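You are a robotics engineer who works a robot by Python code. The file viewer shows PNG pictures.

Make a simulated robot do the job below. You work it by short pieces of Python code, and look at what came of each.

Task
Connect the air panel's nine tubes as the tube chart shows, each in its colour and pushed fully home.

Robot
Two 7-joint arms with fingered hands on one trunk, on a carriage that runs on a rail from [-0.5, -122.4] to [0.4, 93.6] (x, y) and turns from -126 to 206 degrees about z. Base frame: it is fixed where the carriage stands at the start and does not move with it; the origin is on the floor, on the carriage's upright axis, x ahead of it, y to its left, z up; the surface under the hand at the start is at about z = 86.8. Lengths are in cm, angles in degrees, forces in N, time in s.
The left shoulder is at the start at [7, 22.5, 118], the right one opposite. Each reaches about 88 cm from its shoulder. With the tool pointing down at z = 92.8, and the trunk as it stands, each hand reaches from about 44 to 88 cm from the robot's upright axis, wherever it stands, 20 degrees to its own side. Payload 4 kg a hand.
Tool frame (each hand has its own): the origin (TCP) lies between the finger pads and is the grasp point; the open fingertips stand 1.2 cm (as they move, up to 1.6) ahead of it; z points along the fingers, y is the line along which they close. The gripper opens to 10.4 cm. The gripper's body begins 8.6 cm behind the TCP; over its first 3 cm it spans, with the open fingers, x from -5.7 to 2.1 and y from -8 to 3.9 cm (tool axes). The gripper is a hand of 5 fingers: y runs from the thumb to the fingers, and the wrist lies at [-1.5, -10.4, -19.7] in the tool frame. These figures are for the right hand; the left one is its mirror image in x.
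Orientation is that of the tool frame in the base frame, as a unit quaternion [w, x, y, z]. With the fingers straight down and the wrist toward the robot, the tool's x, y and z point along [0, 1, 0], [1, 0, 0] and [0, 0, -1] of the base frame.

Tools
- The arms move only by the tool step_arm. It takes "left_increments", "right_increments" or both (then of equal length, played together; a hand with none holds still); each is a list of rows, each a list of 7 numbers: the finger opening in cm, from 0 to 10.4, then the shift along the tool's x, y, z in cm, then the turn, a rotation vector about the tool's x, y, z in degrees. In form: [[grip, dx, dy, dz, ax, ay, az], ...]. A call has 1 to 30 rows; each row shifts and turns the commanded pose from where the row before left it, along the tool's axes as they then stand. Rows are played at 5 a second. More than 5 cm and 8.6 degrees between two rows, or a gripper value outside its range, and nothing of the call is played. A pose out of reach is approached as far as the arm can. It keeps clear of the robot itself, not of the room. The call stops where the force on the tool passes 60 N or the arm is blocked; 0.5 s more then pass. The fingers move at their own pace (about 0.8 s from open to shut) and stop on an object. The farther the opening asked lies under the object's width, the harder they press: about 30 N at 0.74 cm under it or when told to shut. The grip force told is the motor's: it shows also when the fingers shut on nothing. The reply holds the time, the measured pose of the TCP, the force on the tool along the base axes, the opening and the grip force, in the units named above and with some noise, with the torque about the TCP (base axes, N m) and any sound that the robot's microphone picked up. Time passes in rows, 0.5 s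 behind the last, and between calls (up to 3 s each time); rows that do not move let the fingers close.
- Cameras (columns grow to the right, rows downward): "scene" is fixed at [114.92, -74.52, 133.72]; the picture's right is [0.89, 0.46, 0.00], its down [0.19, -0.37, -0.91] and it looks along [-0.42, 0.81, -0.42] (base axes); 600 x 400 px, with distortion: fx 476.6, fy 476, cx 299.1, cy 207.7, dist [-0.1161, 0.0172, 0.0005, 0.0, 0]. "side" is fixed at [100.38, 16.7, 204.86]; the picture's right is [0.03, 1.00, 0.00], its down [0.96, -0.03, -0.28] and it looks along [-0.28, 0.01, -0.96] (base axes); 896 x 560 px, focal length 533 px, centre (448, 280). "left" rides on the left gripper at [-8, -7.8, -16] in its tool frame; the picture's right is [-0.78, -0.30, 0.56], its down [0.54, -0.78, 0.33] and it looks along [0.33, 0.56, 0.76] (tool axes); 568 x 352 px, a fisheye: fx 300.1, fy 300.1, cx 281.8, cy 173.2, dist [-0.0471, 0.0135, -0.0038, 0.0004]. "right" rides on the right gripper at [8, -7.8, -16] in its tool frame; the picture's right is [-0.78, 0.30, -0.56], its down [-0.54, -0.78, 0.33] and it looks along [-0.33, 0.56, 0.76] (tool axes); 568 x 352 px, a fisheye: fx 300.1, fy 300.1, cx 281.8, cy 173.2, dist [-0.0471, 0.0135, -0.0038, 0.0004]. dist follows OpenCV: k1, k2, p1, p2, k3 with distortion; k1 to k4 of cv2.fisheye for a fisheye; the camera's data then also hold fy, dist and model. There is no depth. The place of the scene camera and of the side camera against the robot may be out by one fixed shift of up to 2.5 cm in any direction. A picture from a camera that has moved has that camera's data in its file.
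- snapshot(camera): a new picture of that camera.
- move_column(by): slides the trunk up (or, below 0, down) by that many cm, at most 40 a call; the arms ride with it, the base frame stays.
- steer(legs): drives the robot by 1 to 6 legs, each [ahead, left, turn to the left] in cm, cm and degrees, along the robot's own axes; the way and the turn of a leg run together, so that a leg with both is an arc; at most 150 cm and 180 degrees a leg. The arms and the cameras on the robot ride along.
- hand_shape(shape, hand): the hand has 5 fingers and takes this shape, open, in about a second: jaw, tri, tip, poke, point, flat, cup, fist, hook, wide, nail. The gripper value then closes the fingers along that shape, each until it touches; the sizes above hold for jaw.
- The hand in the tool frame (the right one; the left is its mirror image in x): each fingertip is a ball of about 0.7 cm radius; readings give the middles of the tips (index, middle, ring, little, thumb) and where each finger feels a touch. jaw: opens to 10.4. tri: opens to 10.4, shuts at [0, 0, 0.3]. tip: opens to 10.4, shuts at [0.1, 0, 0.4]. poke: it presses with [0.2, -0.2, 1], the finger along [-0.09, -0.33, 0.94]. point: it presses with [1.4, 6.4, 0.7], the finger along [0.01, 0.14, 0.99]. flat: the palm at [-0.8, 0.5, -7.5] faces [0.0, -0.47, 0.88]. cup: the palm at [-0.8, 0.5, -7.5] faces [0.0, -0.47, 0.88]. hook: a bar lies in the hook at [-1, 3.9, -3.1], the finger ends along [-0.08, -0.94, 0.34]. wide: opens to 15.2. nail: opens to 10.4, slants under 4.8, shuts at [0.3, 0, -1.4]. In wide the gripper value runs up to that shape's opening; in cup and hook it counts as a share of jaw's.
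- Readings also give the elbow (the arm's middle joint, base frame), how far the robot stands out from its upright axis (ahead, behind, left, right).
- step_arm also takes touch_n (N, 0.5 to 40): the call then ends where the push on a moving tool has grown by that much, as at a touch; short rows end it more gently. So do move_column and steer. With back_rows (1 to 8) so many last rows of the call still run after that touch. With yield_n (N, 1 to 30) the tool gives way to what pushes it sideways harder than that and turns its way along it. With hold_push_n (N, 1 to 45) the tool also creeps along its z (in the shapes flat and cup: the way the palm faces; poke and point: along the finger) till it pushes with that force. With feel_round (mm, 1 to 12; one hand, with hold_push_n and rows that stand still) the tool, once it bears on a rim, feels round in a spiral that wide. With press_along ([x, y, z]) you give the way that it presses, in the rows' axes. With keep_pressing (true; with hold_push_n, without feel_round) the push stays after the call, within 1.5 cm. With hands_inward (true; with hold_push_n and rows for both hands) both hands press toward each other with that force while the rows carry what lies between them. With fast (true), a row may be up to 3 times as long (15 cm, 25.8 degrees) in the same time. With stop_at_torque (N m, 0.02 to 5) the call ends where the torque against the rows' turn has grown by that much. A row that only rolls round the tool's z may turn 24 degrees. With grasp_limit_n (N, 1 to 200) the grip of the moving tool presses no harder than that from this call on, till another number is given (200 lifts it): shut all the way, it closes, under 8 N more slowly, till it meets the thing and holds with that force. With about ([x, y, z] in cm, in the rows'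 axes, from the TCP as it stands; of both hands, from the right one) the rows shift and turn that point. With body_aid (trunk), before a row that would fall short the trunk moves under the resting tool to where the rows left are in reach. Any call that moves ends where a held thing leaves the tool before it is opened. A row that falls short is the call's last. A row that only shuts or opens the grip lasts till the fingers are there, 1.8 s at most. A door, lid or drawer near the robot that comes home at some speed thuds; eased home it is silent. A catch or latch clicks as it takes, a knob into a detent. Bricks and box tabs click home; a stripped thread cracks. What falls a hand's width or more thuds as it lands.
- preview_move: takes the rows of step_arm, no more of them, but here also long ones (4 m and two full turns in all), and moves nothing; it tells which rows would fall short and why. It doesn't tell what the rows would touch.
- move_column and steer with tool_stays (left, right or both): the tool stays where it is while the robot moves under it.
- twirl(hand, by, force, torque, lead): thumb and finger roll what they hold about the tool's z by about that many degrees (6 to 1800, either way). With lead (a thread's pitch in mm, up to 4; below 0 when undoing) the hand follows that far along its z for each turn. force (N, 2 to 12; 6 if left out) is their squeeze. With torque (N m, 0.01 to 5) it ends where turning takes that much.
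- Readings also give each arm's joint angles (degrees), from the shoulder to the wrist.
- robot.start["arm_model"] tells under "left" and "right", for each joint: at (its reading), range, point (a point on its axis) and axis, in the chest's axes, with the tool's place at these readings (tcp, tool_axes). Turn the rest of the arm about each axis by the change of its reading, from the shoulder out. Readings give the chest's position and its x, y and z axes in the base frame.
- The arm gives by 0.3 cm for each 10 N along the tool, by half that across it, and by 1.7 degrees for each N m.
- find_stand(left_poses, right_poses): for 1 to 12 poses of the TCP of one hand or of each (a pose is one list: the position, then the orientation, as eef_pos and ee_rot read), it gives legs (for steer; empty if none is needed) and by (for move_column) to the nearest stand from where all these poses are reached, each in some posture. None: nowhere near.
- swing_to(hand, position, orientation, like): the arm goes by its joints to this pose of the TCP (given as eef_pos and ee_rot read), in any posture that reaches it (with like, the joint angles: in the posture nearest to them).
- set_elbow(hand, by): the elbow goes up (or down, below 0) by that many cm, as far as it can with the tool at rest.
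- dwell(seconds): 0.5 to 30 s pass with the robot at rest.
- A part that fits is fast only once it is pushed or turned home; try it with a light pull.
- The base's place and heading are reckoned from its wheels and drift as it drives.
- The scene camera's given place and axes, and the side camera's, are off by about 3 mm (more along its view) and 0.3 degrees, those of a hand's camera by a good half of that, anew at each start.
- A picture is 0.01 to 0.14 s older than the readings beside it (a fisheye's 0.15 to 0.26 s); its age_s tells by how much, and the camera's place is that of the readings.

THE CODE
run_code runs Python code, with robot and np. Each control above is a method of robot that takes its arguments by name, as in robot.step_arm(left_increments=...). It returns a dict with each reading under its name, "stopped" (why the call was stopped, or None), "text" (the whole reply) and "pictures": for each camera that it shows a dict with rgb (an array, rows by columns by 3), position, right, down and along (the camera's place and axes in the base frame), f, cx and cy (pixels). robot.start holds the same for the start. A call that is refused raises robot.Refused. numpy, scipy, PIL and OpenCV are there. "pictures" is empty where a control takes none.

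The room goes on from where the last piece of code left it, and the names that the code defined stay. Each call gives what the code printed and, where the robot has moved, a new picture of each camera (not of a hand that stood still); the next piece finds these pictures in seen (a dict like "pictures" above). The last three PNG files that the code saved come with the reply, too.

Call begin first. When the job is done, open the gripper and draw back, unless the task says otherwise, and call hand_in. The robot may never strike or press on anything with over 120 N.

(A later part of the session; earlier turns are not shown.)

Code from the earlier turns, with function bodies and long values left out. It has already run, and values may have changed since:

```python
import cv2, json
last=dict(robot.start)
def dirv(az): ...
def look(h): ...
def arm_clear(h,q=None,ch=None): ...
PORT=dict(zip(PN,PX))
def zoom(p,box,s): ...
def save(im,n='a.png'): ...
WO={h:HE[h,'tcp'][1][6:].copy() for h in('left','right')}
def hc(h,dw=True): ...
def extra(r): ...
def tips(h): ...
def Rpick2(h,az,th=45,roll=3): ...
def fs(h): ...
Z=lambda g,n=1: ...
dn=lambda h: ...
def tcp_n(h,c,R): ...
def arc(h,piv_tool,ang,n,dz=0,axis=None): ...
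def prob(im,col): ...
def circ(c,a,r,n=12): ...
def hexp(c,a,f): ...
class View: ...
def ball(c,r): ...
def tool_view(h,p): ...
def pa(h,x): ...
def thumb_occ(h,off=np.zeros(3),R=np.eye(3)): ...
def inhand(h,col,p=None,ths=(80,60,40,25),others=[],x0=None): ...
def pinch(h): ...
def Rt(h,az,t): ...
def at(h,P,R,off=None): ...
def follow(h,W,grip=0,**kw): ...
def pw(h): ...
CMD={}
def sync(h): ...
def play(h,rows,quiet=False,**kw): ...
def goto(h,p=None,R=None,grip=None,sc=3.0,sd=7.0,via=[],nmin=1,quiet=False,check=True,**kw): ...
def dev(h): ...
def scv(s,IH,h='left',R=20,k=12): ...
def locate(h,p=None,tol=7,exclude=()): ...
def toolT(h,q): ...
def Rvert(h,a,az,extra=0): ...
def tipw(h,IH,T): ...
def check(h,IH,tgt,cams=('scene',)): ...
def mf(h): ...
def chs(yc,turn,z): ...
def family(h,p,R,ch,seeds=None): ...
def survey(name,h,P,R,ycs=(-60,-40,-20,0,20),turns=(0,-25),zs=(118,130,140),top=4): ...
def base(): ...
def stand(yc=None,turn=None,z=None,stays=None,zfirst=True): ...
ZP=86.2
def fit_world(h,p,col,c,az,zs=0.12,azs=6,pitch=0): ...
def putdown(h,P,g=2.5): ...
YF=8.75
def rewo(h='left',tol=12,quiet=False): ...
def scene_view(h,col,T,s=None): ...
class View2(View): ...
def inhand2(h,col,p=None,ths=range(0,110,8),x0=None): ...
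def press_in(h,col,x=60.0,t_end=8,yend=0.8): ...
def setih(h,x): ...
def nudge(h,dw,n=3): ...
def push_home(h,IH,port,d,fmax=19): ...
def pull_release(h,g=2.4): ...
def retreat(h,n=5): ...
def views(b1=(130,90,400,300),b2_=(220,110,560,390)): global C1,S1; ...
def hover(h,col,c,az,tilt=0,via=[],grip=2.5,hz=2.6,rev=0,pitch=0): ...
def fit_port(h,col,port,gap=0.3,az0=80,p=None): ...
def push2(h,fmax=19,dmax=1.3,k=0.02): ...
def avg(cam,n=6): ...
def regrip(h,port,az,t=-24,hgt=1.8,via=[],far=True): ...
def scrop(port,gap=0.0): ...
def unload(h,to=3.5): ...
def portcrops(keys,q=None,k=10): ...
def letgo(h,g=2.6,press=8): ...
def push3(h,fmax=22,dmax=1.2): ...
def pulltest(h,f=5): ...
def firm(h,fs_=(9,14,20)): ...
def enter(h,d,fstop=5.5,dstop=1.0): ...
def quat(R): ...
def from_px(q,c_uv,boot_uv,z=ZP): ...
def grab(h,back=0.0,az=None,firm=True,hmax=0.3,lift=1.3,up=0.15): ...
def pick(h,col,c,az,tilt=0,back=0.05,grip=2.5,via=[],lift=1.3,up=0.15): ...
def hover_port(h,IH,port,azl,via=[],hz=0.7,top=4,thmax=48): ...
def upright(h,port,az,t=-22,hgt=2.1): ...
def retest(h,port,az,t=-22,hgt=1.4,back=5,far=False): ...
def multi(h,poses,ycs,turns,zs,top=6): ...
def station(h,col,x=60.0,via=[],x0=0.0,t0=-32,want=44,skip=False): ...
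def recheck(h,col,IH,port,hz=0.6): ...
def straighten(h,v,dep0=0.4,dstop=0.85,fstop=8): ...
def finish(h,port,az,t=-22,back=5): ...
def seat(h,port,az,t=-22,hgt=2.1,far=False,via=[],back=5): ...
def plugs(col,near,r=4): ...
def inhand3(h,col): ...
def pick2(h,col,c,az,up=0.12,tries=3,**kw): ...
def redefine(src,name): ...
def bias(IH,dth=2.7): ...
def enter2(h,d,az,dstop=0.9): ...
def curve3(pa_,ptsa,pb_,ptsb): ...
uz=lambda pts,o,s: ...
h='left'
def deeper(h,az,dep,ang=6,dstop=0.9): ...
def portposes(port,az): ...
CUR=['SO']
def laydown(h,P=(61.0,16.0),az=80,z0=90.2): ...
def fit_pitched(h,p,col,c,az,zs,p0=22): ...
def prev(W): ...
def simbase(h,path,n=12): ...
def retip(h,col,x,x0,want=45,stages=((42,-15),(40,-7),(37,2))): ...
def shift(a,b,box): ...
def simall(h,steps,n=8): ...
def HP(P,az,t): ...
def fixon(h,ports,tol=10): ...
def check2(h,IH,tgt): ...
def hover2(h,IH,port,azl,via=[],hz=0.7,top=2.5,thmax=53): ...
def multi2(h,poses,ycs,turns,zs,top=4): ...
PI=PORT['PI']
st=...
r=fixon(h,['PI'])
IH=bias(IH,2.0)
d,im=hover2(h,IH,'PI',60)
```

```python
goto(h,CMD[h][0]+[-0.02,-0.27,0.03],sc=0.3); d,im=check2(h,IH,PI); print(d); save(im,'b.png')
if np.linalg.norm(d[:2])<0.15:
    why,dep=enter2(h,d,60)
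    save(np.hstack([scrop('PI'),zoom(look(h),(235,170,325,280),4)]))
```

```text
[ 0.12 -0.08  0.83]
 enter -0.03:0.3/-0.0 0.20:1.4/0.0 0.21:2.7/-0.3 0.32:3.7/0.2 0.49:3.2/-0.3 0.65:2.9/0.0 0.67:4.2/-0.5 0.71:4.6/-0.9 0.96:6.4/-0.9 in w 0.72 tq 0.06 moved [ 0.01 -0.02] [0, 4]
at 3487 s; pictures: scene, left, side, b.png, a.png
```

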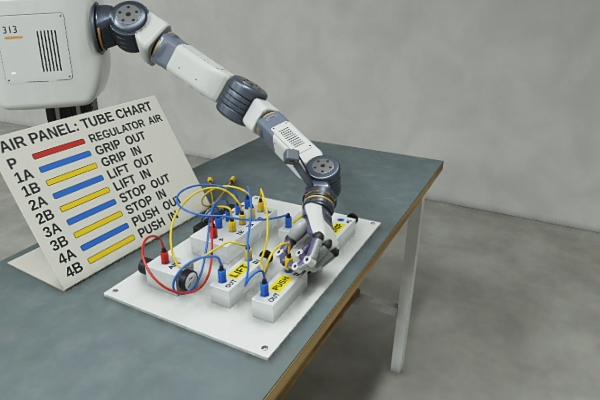

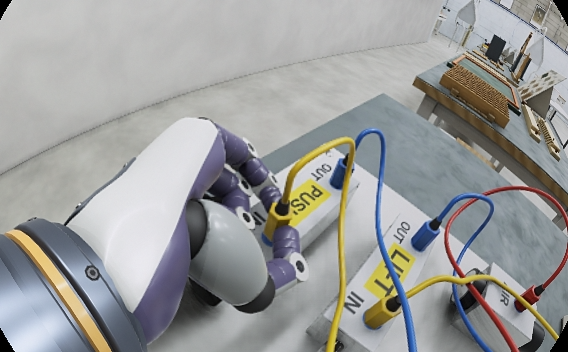

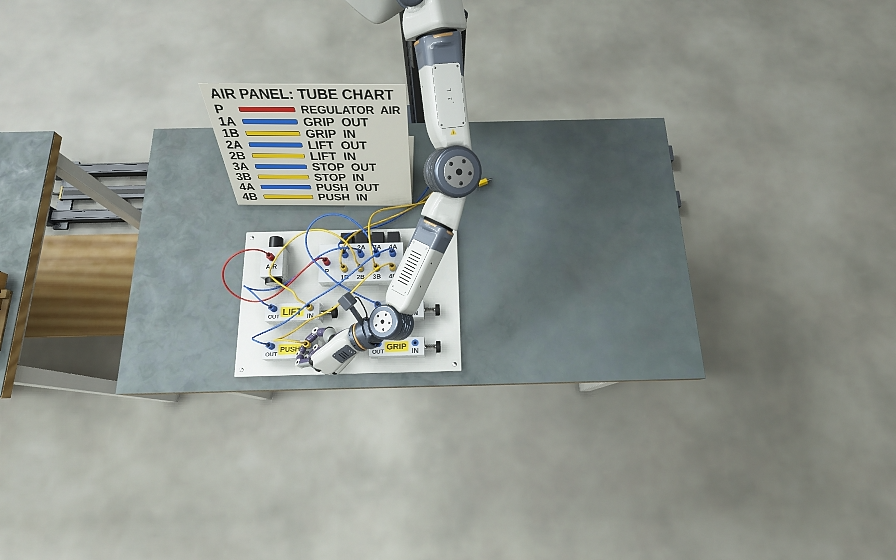

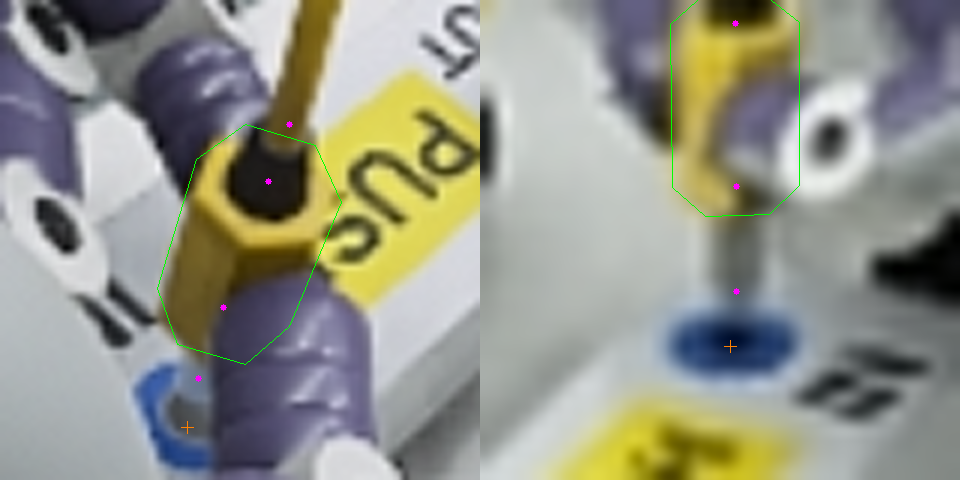

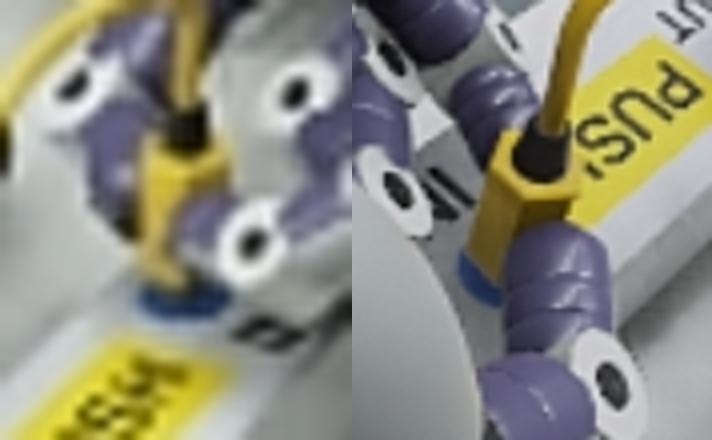

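```python
FIXP=[]; WO[h]=np.array([-0.12,0.12,-0.38])
ims=upright(h,'PI',60,t=-24,hgt=2.0)
ok=seat(h,'PI',60,t=-24,hgt=2.0); print(ok,arm_clear('left'))
```

```text
upright [-0.02 -0.06  0.05] None
rewo: only 0
 shut [-0.14  0.    1.08] 0.8 [[-0.23, 0.35, -1.09], None, None, None, [-0.18, -1.04, -1.4]]
 firm ['9N w0.62 F[-1.4  0.9  1.4]', '14N w0.6 F[ 0.  -0.6  2.5]', '20N w0.59 F[0.1 0.2 2.7]'] [[-0.03, 0.41, -0.76], None, None, None, [-0.04, -0.92, -0.99]]
  >> ['heard: snap']
 push 0.00:5/0 0.03:7/0 0.05:10/0 0.08:11/1 0.60:10/1* 0.61:13/2 0.65:17/2 0.49:19/2 0.69:22/1 0.98:22/1 force w 0.72
rewo: only 0
 shut [ 0.72  1.21 -0.37] 0.7 [[-0.13, 0.45, -1.08], None, None, None, [-0.29, -0.81, -1.55]]
 firm ['9N w0.69 F[0.1 0.4 0.3]', '14N w0.56 F[0.  3.1 0.2]', '20N w0.57 F[ 2.1 -2.1  0.5]'] [[-0.2, 0.47, -0.92], None, None, None, [-0.25, -0.93, -1.1]]
 pull 0.01:-1.4 0.02:-3.6 0.16:-5.9 w 0.49
PI FAST
 retreat [-0.8, 0.1, 0.6] None
True (8.7, 18.9)
at 3550 s; pictures: scene, left, side, b.png, a.png
```

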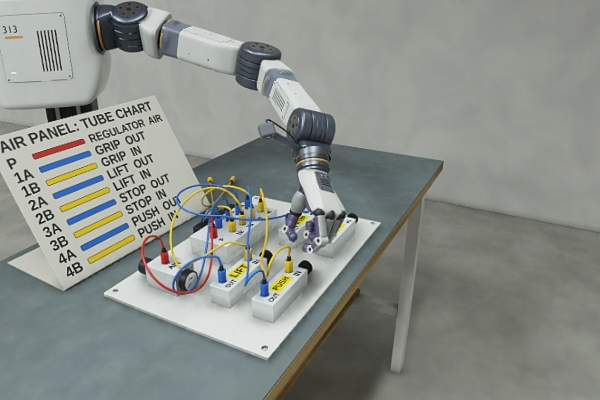

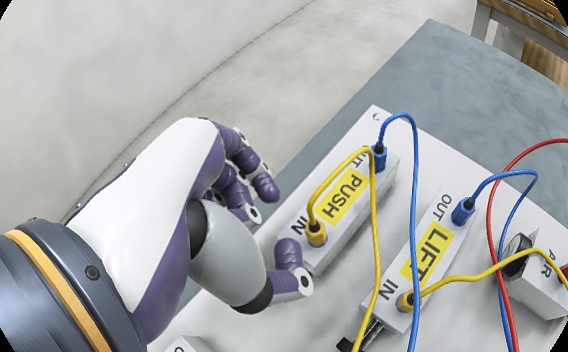

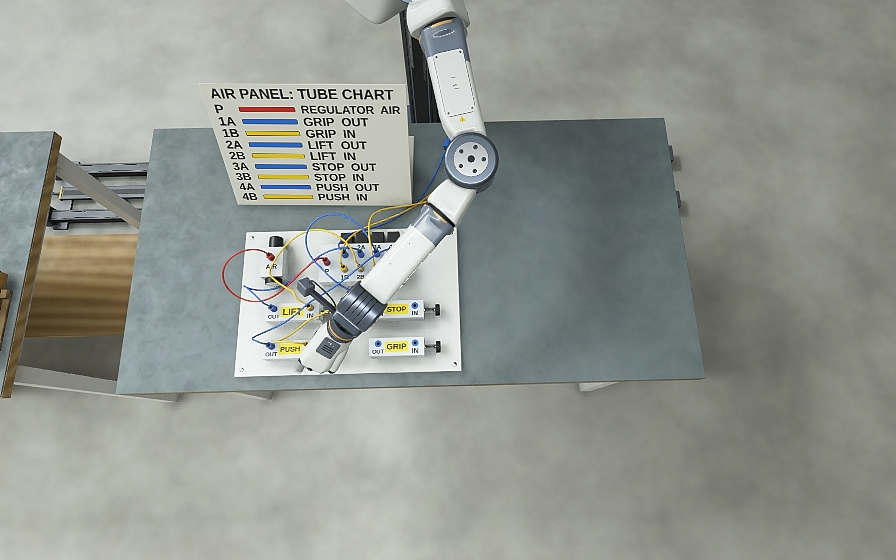

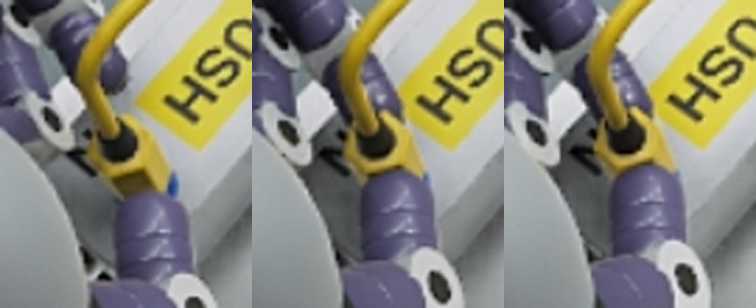

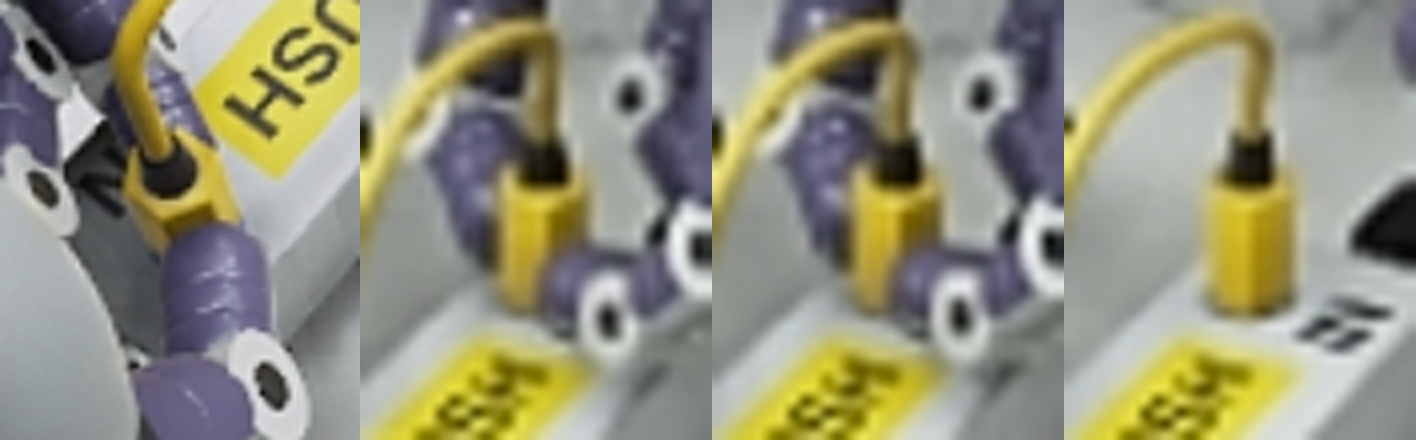

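```python
goto(h,CMD[h][0]+[1,3,7],sc=1.5,touch_n=3)
st=[HP([76,2,108],58,-25),(0,-18,127),HP([70,30,104],62,-10)]
for o in simall(h,st): print(o)
goto(h,*st[0],sc=2.5); stand(0,-18,127,stays='left',zfirst=False); print(last['left_joint angles'])
goto(h,*HP([64,8,110],75,-30),sc=2.5); qa=hc(h)
goto(h,*st[2],sc=2.5); print(last['left_joint angles'])
save(cv2.resize(qa['rgb'],None,fx=2.5,fy=2.5,interpolation=cv2.INTER_CUBIC),'c.png')
views(b2_=(210,110,520,390)); S1=avg('side',3); pl=plugs('yellow',(41,28),3)
```

```text
e0.00 l53 c10.3 t26.8 q[ 53  94 -62  88 108 -40  15]
e0.00 l54 c12.2 t27.0 q[ 72  41 -60  61  91 -61   6]
e0.00 l54 c13.3 t26.9 q[ 57  76 -57  78  99 -55 -12]
stand [ -0.14  -0.09 -18.  ] [  0.    -0.01 127.96] clear (12.9, 28.0) (29.2, 41.8) elbow [44.57, 31.62, 120.4]
[72.5, 41.4, -62.5, 60.9, 93.3, -59.1, 4.5]
[59.5, 76.3, -61.5, 78.5, 100.7, -52.6, -12.5]
{'col': 'yellow', 'c': array([41.57, 28.16, 86.25]), 'az': 114, 'q': np.float64(1.1), 'A': 57}
at 3568 s; pictures: scene, right, left, side, c.png, a.png, b.png
```

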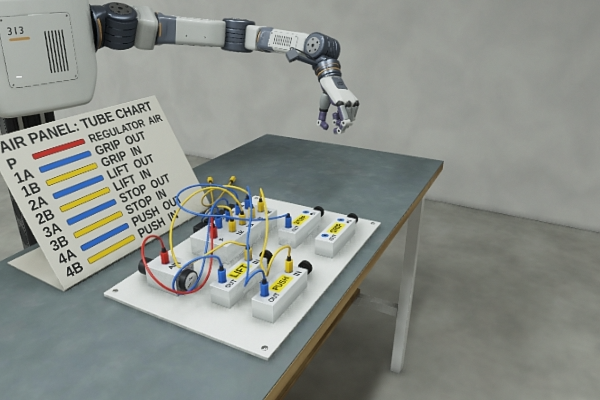

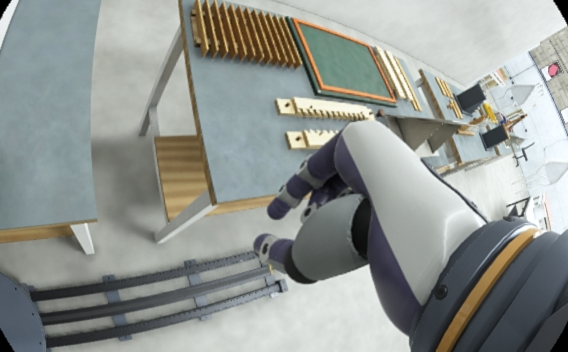

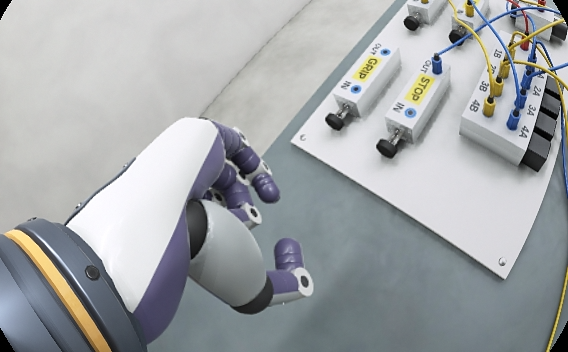

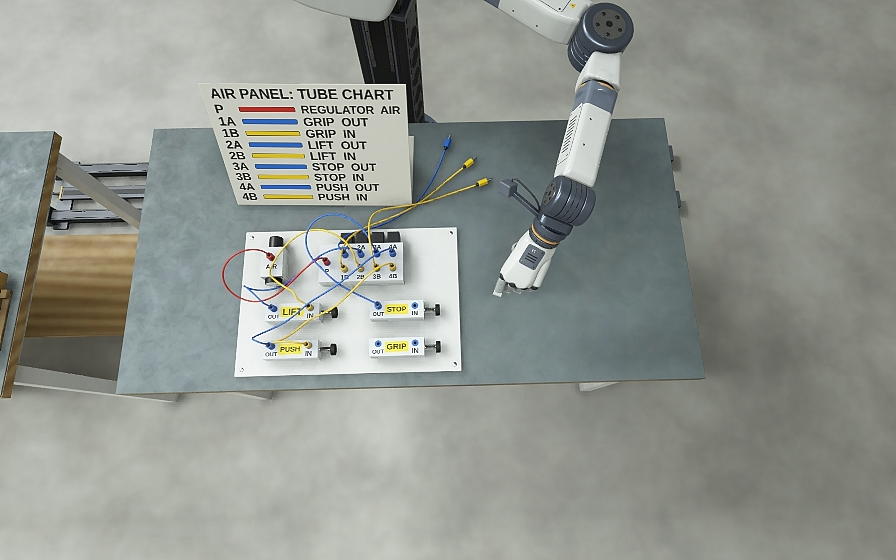

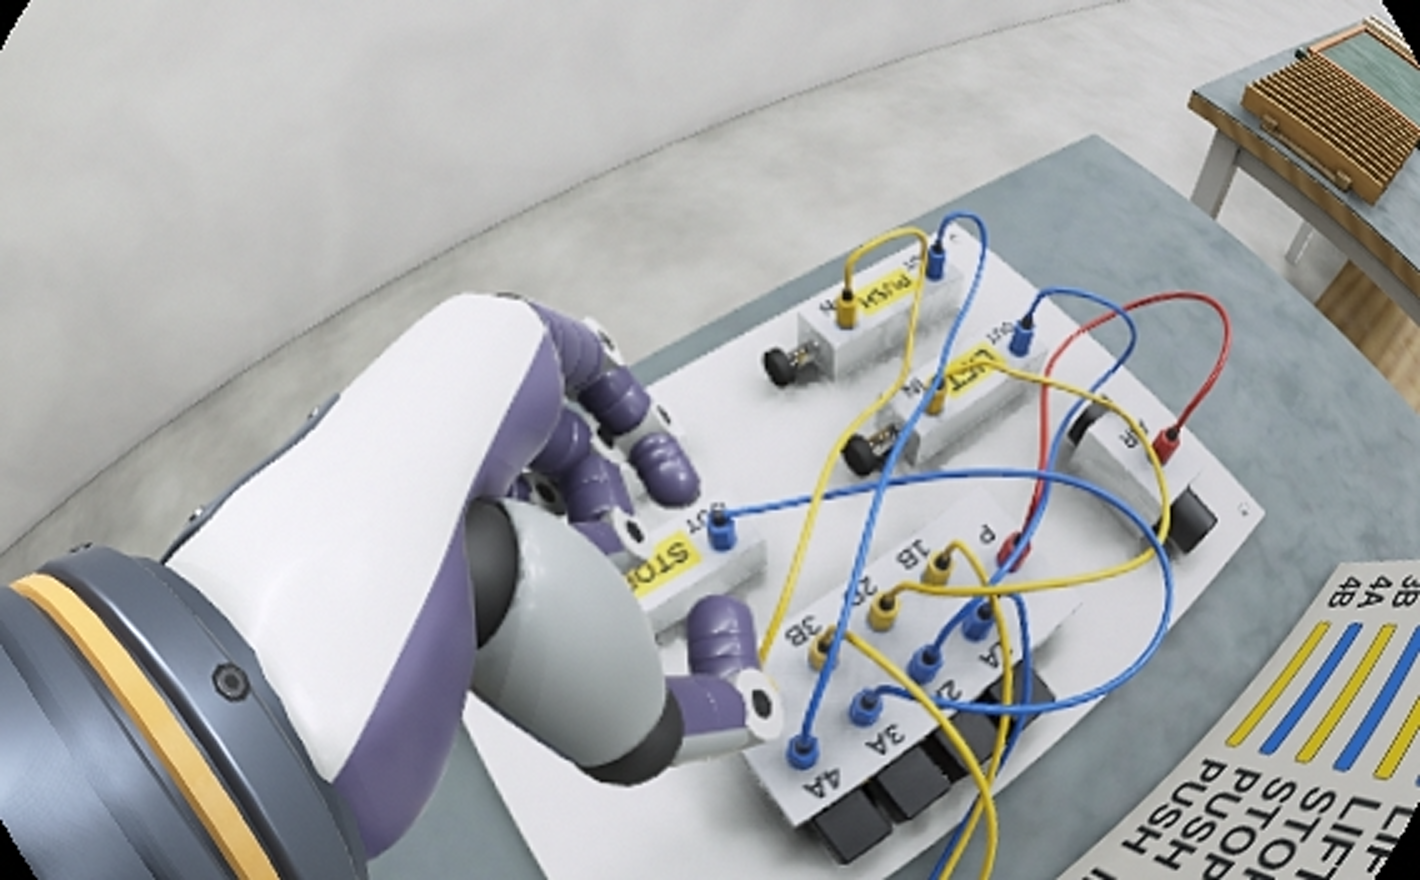

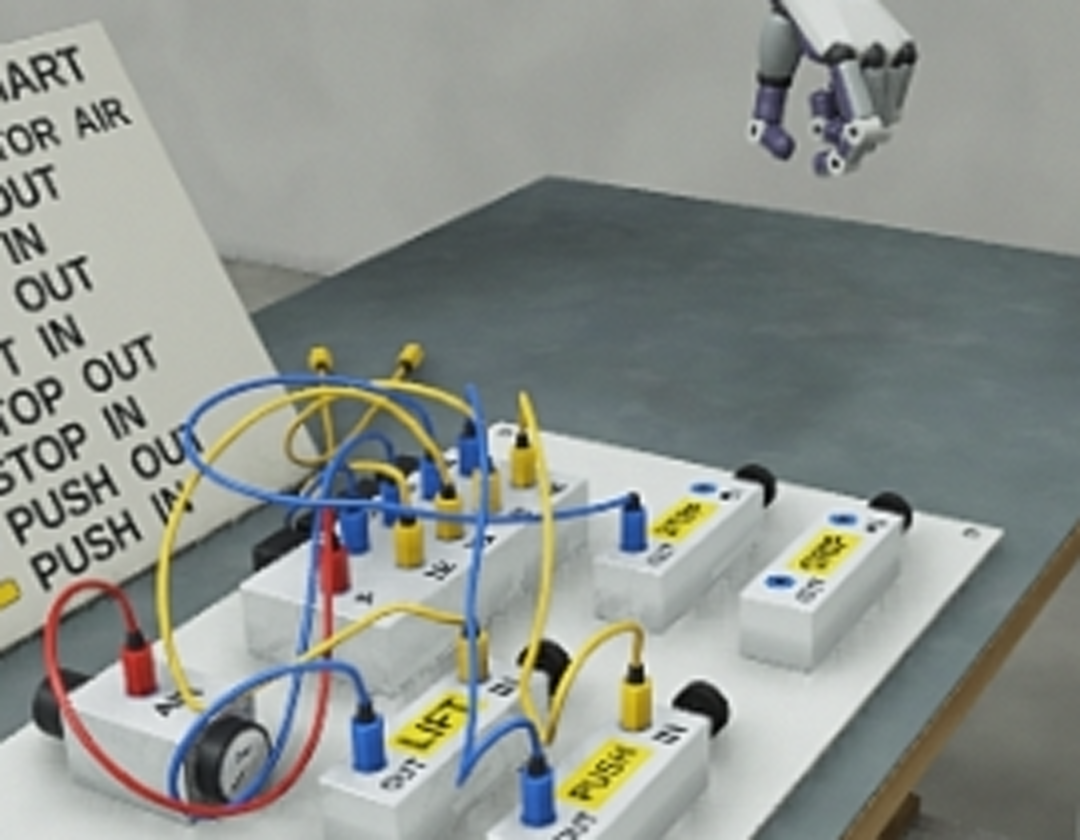

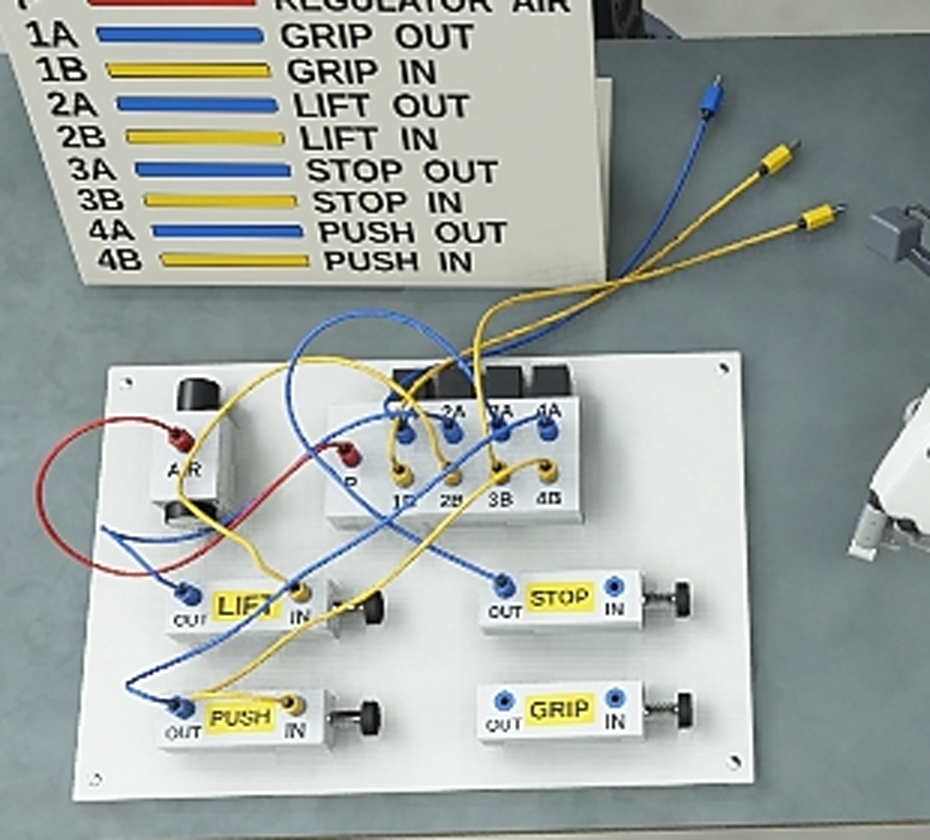

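```python
c=pl[0]['c']
for b in ((-12,-10,126),(-16,-8,126),(-10,-5,124),(-18,0,124)):
    print(b)
    for o in simall(h,[HP([60,32,102],75,-8),b,HP([48,32,97],98,0),HP(c+[0,0,6],110,0),HP(c,110,0),HP([52,26,90.5],90,-8),HP([59.4,12.7,91.8],90,-32),HP([59.4,10.3,89.7],90,-32),HP([59.4,10,89.4],90,4)])[1:]: print('  ',o)
```

```text
(-12, -10, 126)
   e0.00 l40 c17.5 t27.4 q[ 55  88 -64  87 103 -46 -10]
   e0.00 l25 c12.5 t22.8 q[ 49 106 -77 119  50 -35  59]
   e0.00 l12 c5.4 t18.1 q[ 52 104 -93 132  21 -48  95]
   e0.00 l13 c5.1 t12.1 q[  50   97 -100  125    9  -47  106]
   e0.00 l20 c5.3 t12.6 q[ 53  92 -86 110  50 -26  56]
   e0.00 l35 c10.0 t13.9 q[ 56  76 -84 100  72 -18  51]
   e0.00 l44 c9.5 t11.8 q[ 53  72 -82 100  60 -18  62]
   e0.00 l36 c5.5 t12.6 q[ 58  62 -81 108  32 -62  70]
(-16, -8, 126)
   e0.00 l41 c16.9 t27.4 q[ 57  85 -63  80 107 -49 -18]
   e0.00 l31 c12.5 t22.9 q[ 48 105 -75 113  58 -31  48]
   e0.00 l18 c5.4 t18.1 q[ 52 105 -92 126  25 -41  88]
   e0.00 l18 c5.1 t12.1 q[  51   98 -100  120   12  -40  100]
   e0.00 l25 c5.3 t12.6 q[ 52  92 -84 104  63 -23  41]
   e0.00 l41 c10.0 t13.9 q[ 54  76 -81  96  91 -19  30]
   e0.00 l48 c9.5 t11.8 q[ 54  73 -83  96  80 -17  41]
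   e0.00 l39 c5.0 t12.7 q[ 58  64 -82 105  34 -57  65]
(-10, -5, 124)
   e0.00 l40 c18.2 t27.4 q[ 60  79 -60  88  94 -53  -3]
   e0.00 l23 c12.5 t22.8 q[ 51  97 -70 121  52 -45  56]
   e0.00 l10 c5.4 t18.1 q[ 47  97 -79 134  27 -56  89]
   e0.00 l11 c5.1 t12.1 q[ 43  91 -85 128  16 -53  97]
   e0.00 l18 c5.3 t12.6 q[ 52  85 -77 111  52 -35  53]
   e0.00 l34 c10.0 t13.9 q[ 54  68 -75 100  68 -27  53]
   e0.00 l44 c9.5 t11.8 q[ 52  64 -75 100  60 -27  59]
   e0.00 l39 c5.3 t12.6 q[ 60  53 -79 105  34 -67  66]
(-18, 0, 124)
   e0.00 l41 c16.5 t26.5 q[ 64  70 -59  71  99 -59 -19]
   e0.00 l36 c12.5 t22.9 q[ 52  93 -68 108  65 -41  36]
   e0.00 l21 c5.4 t18.1 q[ 48  97 -77 123  37 -45  75]
   e0.00 l22 c5.1 t12.1 q[ 44  91 -82 117  25 -41  84]
   e0.00 l28 c5.3 t12.6 q[ 54  82 -76  99  72 -32  28]
   e0.00 l45 c10.0 t13.9 q[ 55  66 -73  90  92 -29  24]
   e0.00 l53 c9.1 t11.8 q[ 54  63 -75  91  86 -27  30]
   e0.00 l44 c3.9 t12.7 q[ 62  55 -81 100  39 -59  56]
at 3568 s; pictures: none, as the robot has not moved
```

```python
goto(h,*HP([60,32,102],75,-8),sc=2.5)
stand(-13,-10,126,stays='left'); print(last['right_eef_pos'])
IH=pick2(h,'yellow',np.r_[c[:2],ZP],109,up=0.06,back=0.05,via=[HP([48,32,97],98,0)])
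print(last['left_touch'],last['left_fingertips'][0],last['left_joint angles'],arm_clear('left'))
```

```text
stand [ -0.23 -13.01  -9.9 ] [ -0.01 -13.1  126.01] clear (17.3, 27.4) (25.5, 38.5) elbow [19.22, 40.69, 124.99]
[22.62, -75.35, 123.26]
{'err': 0.001, 'lim': 14, 'chart': 5.2, 'table': 12.2, 'q': array([ 47.,  98., -97., 124.,   8., -43., 105.])}
plug [41.43 28.18 86.19] 110.8 roll -14 shift [-0.14  0.02 -0.01] [ 0.05  0.13 -0.08]
pressed [41.3  28.32 86.34] [[-0.61, 1.53, -0.7], None, None, None, None]
shut up -0.06 1.14 [[-0.39, 0.9, -1.3], None, None, None, [-0.31, -0.8, -1.27]]
 w [0.88, 0.75, 0.69] [[-0.28, 0.48, -1.33], None, None, None, [-0.32, -0.8, -1.45]]
 inhand [  0.08  -0.2    0.05 103.01  -1.6   14.14]
 quality cz -1.41 n -0.2 w 0.69
[[-0.33, 0.46, -1.36], None, None, None, [-0.18, -0.84, -1.45]] [-0.37, 1.05, -1.4] [46.9, 99.1, -95.5, 125.8, 11.0, -45.4, 104.3] (5.1, 13.4)
at 3592 s; pictures: scene, right, left, side, a.png
```

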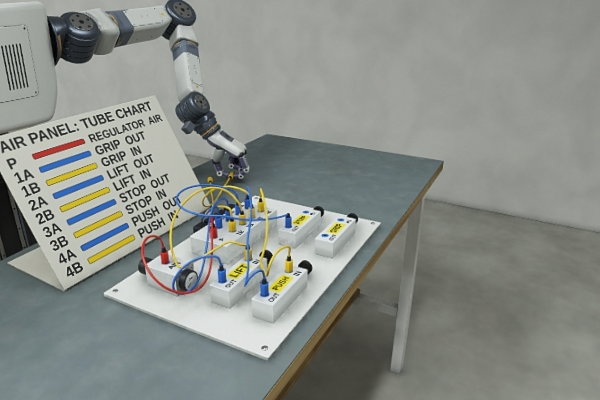

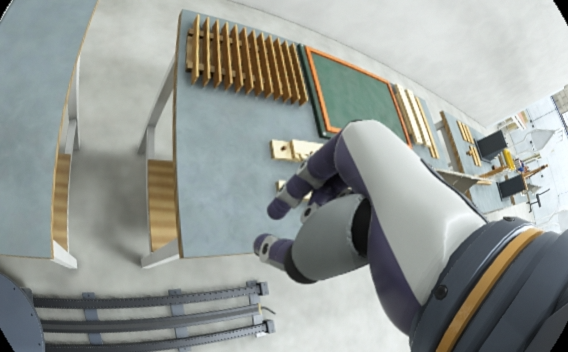

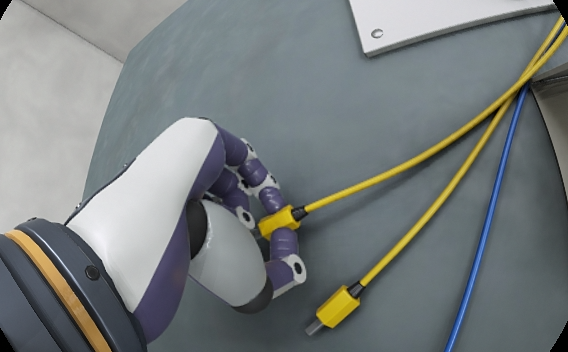

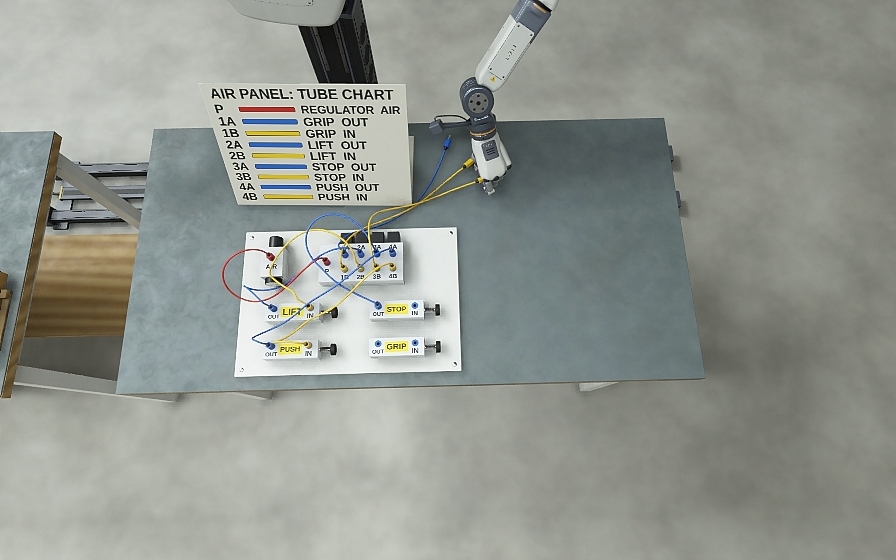

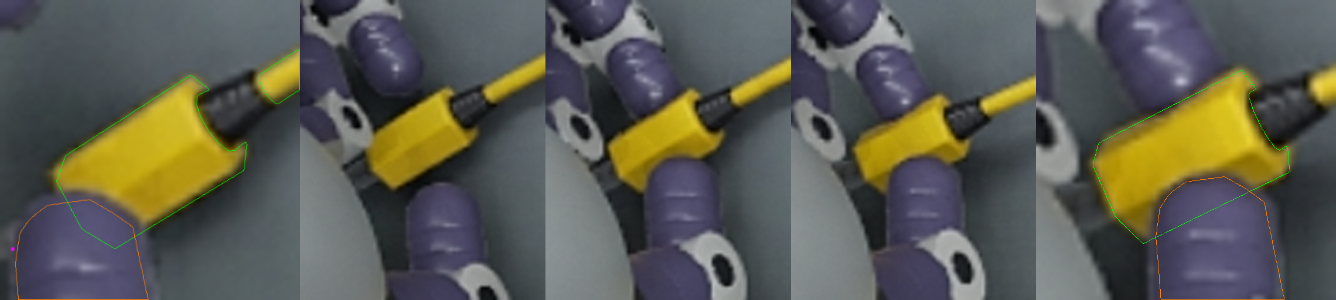

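```python
play(h,Z(0,2),grasp_limit_n=16,quiet=True)
W=[HP([46,29,89.5],103,-3),HP([53,26,90.3],90,-10)]
goto(h,*W[-1],via=W[:-1],sc=1.4)
stand(-4,-14,None,stays='left')
W=[HP([57,20,90.6],90,-20),HP([59.4,YF+4,91.8],90,-32)]
goto(h,*W[-1],via=W[:-1],sc=1.4)
print(last['left_grip_width'],last['left_touch'],last['left_ft_force'],last['left_joint angles'])
IH=inhand2(h,'yellow',x0=IH['x']); print(IH['x'])
save(zoom(look(h),(200,130,560,350),3))
```

```text
stand [  0.09  -4.08 -13.8 ] [  0.    -3.94 125.92] clear (10.9, 15.3) (26.8, 39.2) elbow [22.08, 48.72, 124.74]
0.68 [[-0.3, 0.47, -1.43], None, None, None, [-0.13, -0.81, -1.42]] [0.0, 1.1, -0.4] [47.8, 73.9, -75.0, 107.6, 44.5, -25.1, 80.3]
[  0.03  -0.26   0.12 104.45  -3.26  21.82]
at 3603 s; pictures: scene, right, left, side, a.png
```

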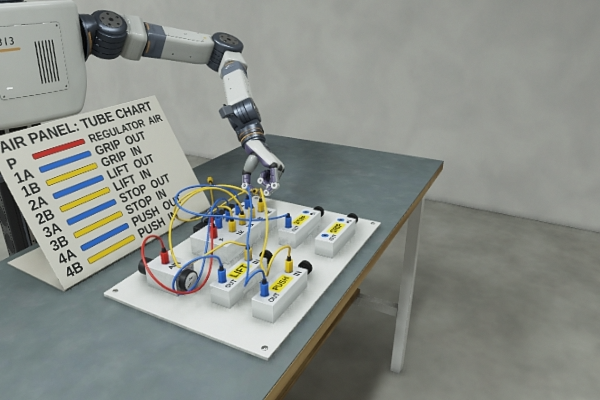

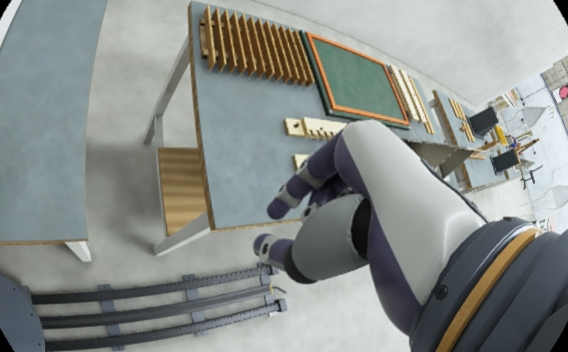

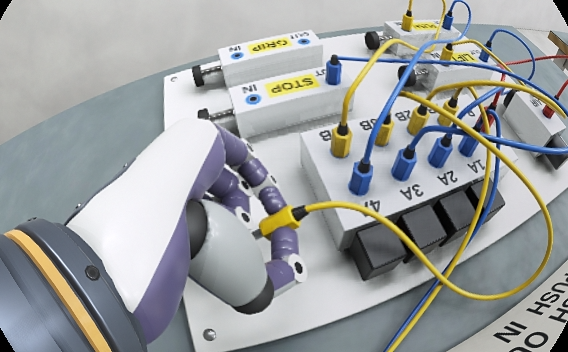

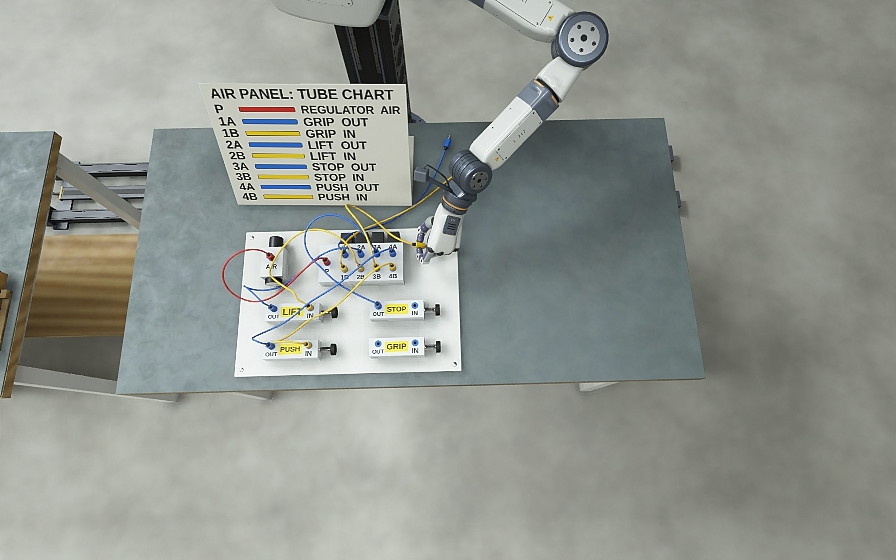

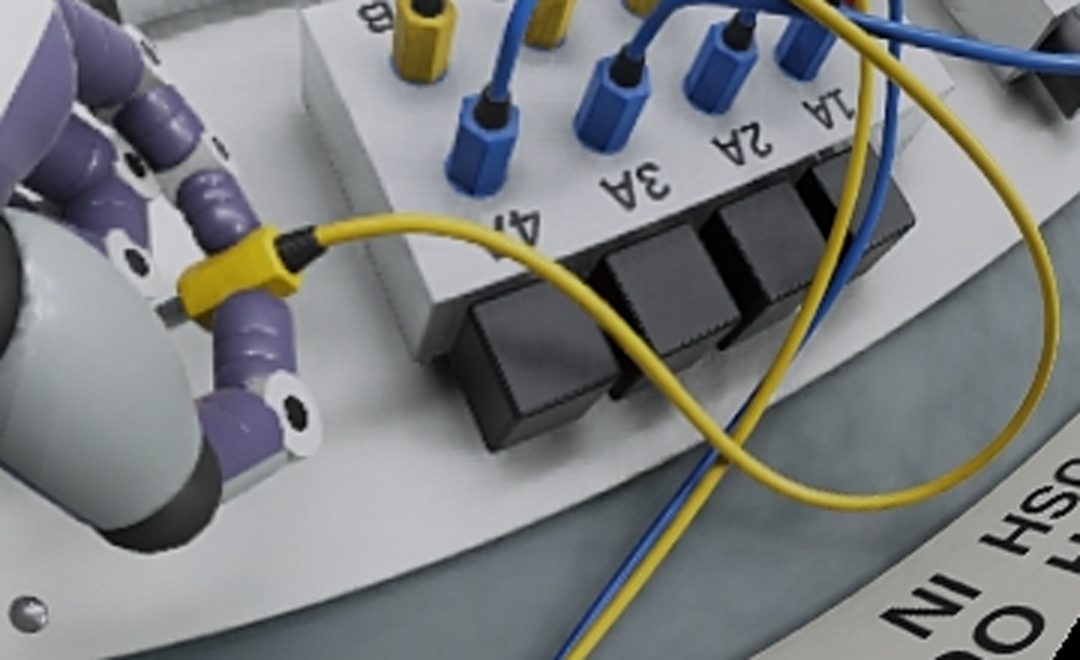

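```python
FIXP=['SI','GO','GI']; CUR[:]=[]
IH=station(h,'yellow',x=59.4,x0=0.05,want=44.5,low=True)
print(last['left_joint angles'],last['left_fingertips'][0])
```

```text
rewo n 3 e 0.04 d [ 0.07  0.02 -0.05] WO [-0.05  0.14 -0.43]
  arc [59.24 10.07 89.59] [-0.45, 2.05, 0.79] 0.89 [ 0.07 -0.11  0.22 80.04 -0.3  12.93]
  t-15 [59.26 10.33 89.4 ] [0.07, 1.74, 0.21] 0.82 [ 0.03 -0.13  0.17 60.04 -0.34  7.92]
  t-7 [59.31 10.25 89.47] [-0.04, 1.78, 0.83] 0.81 [ 0.04 -0.06  0.17 50.14  0.14 -0.62]
  t2 [59.28 10.19 89.3 ] [-0.06, 1.31, 0.5] 0.81 [-0.19  0.16  0.2  42.73  0.74  2.8 ]
 inhand [ 0.09  0.07  0.22 48.36 -1.33  7.04] [1.69 0.02 0.31] 0.66 [[-0.29, 0.5, -1.19], None, None, None, [-0.17, -0.73, -1.33]]
[54.0, 74.3, -73.6, 110.4, 50.5, -37.0, 73.0] [-0.49, 0.91, -1.43]
at 3620 s; pictures: scene, left, side, b.png
```

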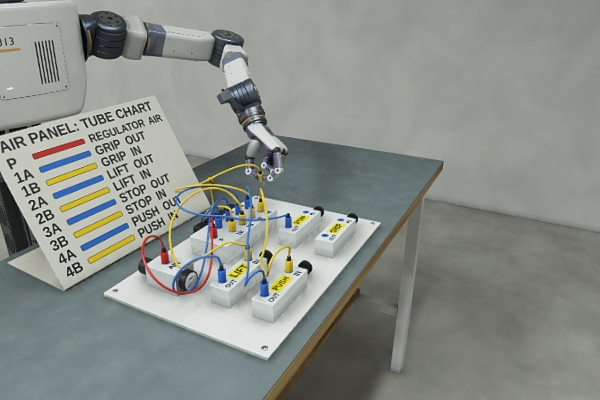

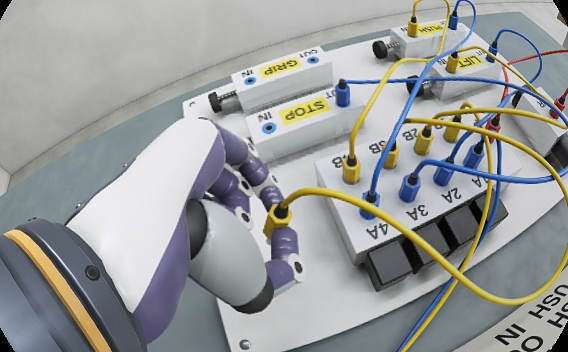

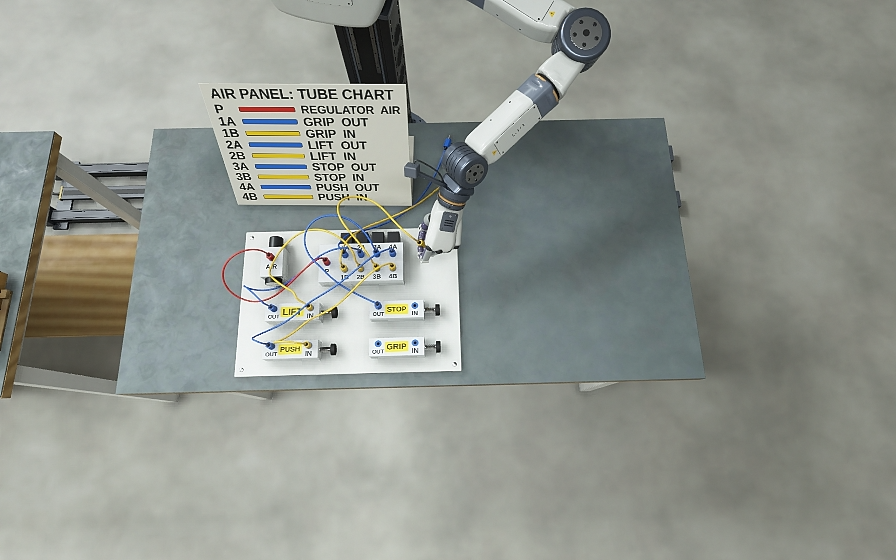

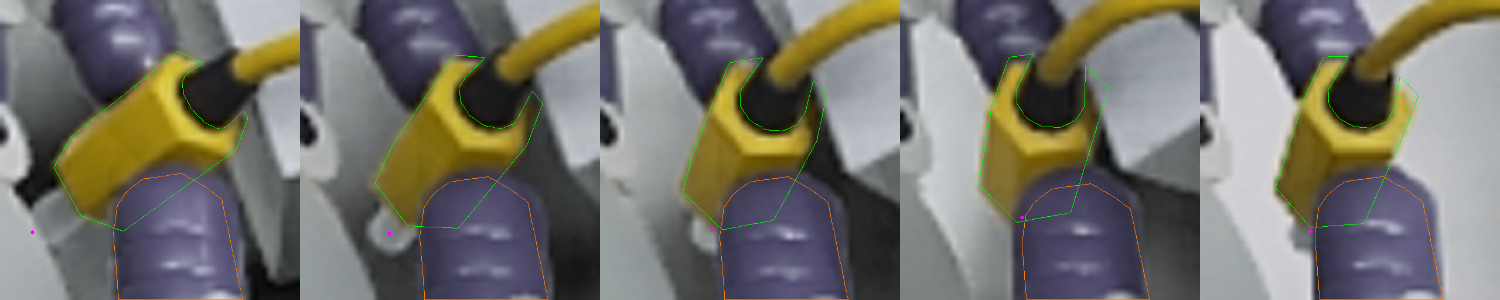

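```python
FIXP=[]
IH=retip(h,'yellow',59.4,0.15,want=38,stages=((36,-2),(32,6)))
print(last['left_joint angles'],last['left_fingertips'][0])
```

```text
rewo: only 2
 t -2 [58.95  9.93 89.22] [0.19, 1.33, 0.36] 0.71 [ 0.02  0.15  0.16 40.41  0.01 -1.37]
 t 6 [59.    9.84 89.2 ] [0.33, 1.41, 0.31] 0.76 [  0.08   0.18   0.24  31.96   1.68 -16.62]
 inhand [  0.29   0.1    0.23  33.     1.11 -12.91] 0.59 [[-0.1, 0.51, -1.06], None, None, None, [-0.05, -0.82, -1.12]]
[51.3, 74.4, -71.3, 110.6, 49.0, -36.8, 73.8] [-0.41, 1.02, -1.31]
at 3633 s; pictures: scene, side, b.png
```

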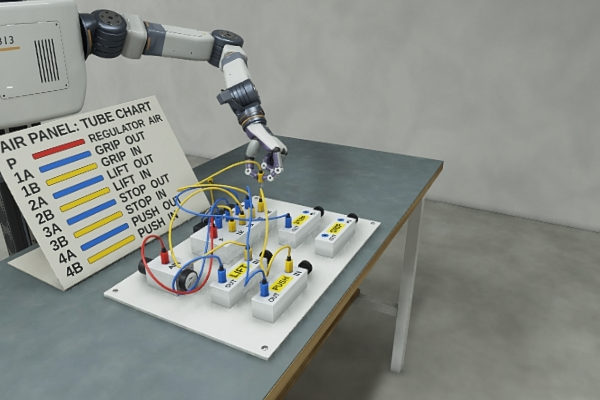

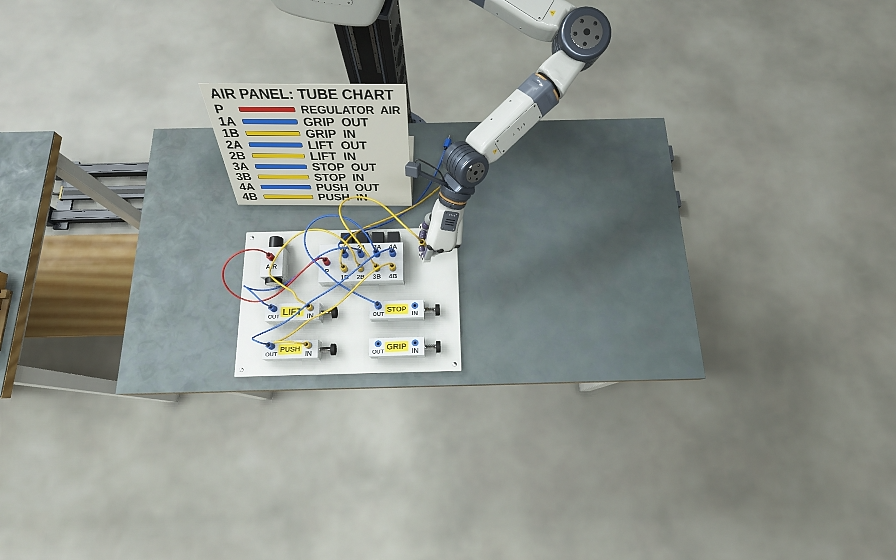

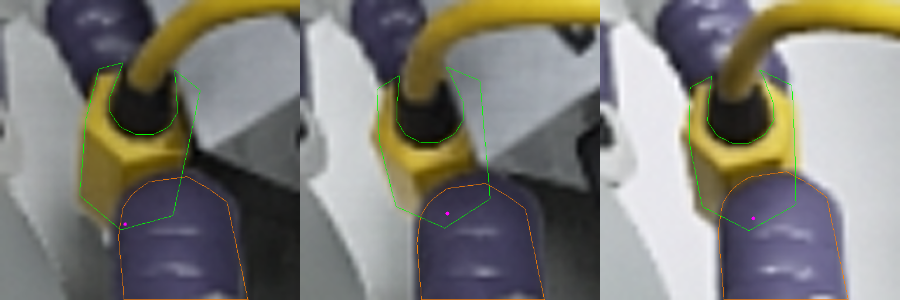

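```python
SI=PORT['SI']
st=[HP([59,10,105],80,-30),HP([59,1,113],68,-33),HP([68,-5,114],60,-35),HP([76,-3,112],60,-35),HP([74,7,104],60,-35)]
for o in simall(h,st+[HP(SI+[0,0,1.8],60,-40),HP(SI+[0,0,1.2],60,-24)]): print(o)
goto(h,*st[-1],via=st[:-1],sc=1.8,sd=6); print(last['left_grip_width'],last['left_touch'],last['left_joint angles'],last['left_ft_force'])
views()
```

```text
e0.00 l30 c13.9 t20.0 q[ 61  76 -68 114  74 -42  54]
e0.00 l30 c15.7 t28.5 q[ 71  63 -64 109  85 -54  47]
e0.00 l38 c11.6 t27.9 q[ 76  43 -63  80  95 -59  25]
e0.00 l51 c9.3 t27.8 q[ 78  33 -61  53 100 -63   6]
e0.00 l52 c9.5 t24.2 q[ 66  45 -58  58 106 -61  -5]
e0.00 l40 c9.4 t12.2 q[ 55  40 -52  42 116 -61 -26]
e0.00 l42 c9.7 t12.6 q[ 56  46 -60  57 102 -50 -16]
0.59 [[-0.08, 0.46, -1.08], None, None, None, [-0.12, -0.79, -1.11]] [66.7, 45.5, -58.5, 58.8, 106.9, -60.4, -5.0] [0.5, -0.3, 0.6]
at 3640 s; pictures: scene, left, side, a.png, b.png
```

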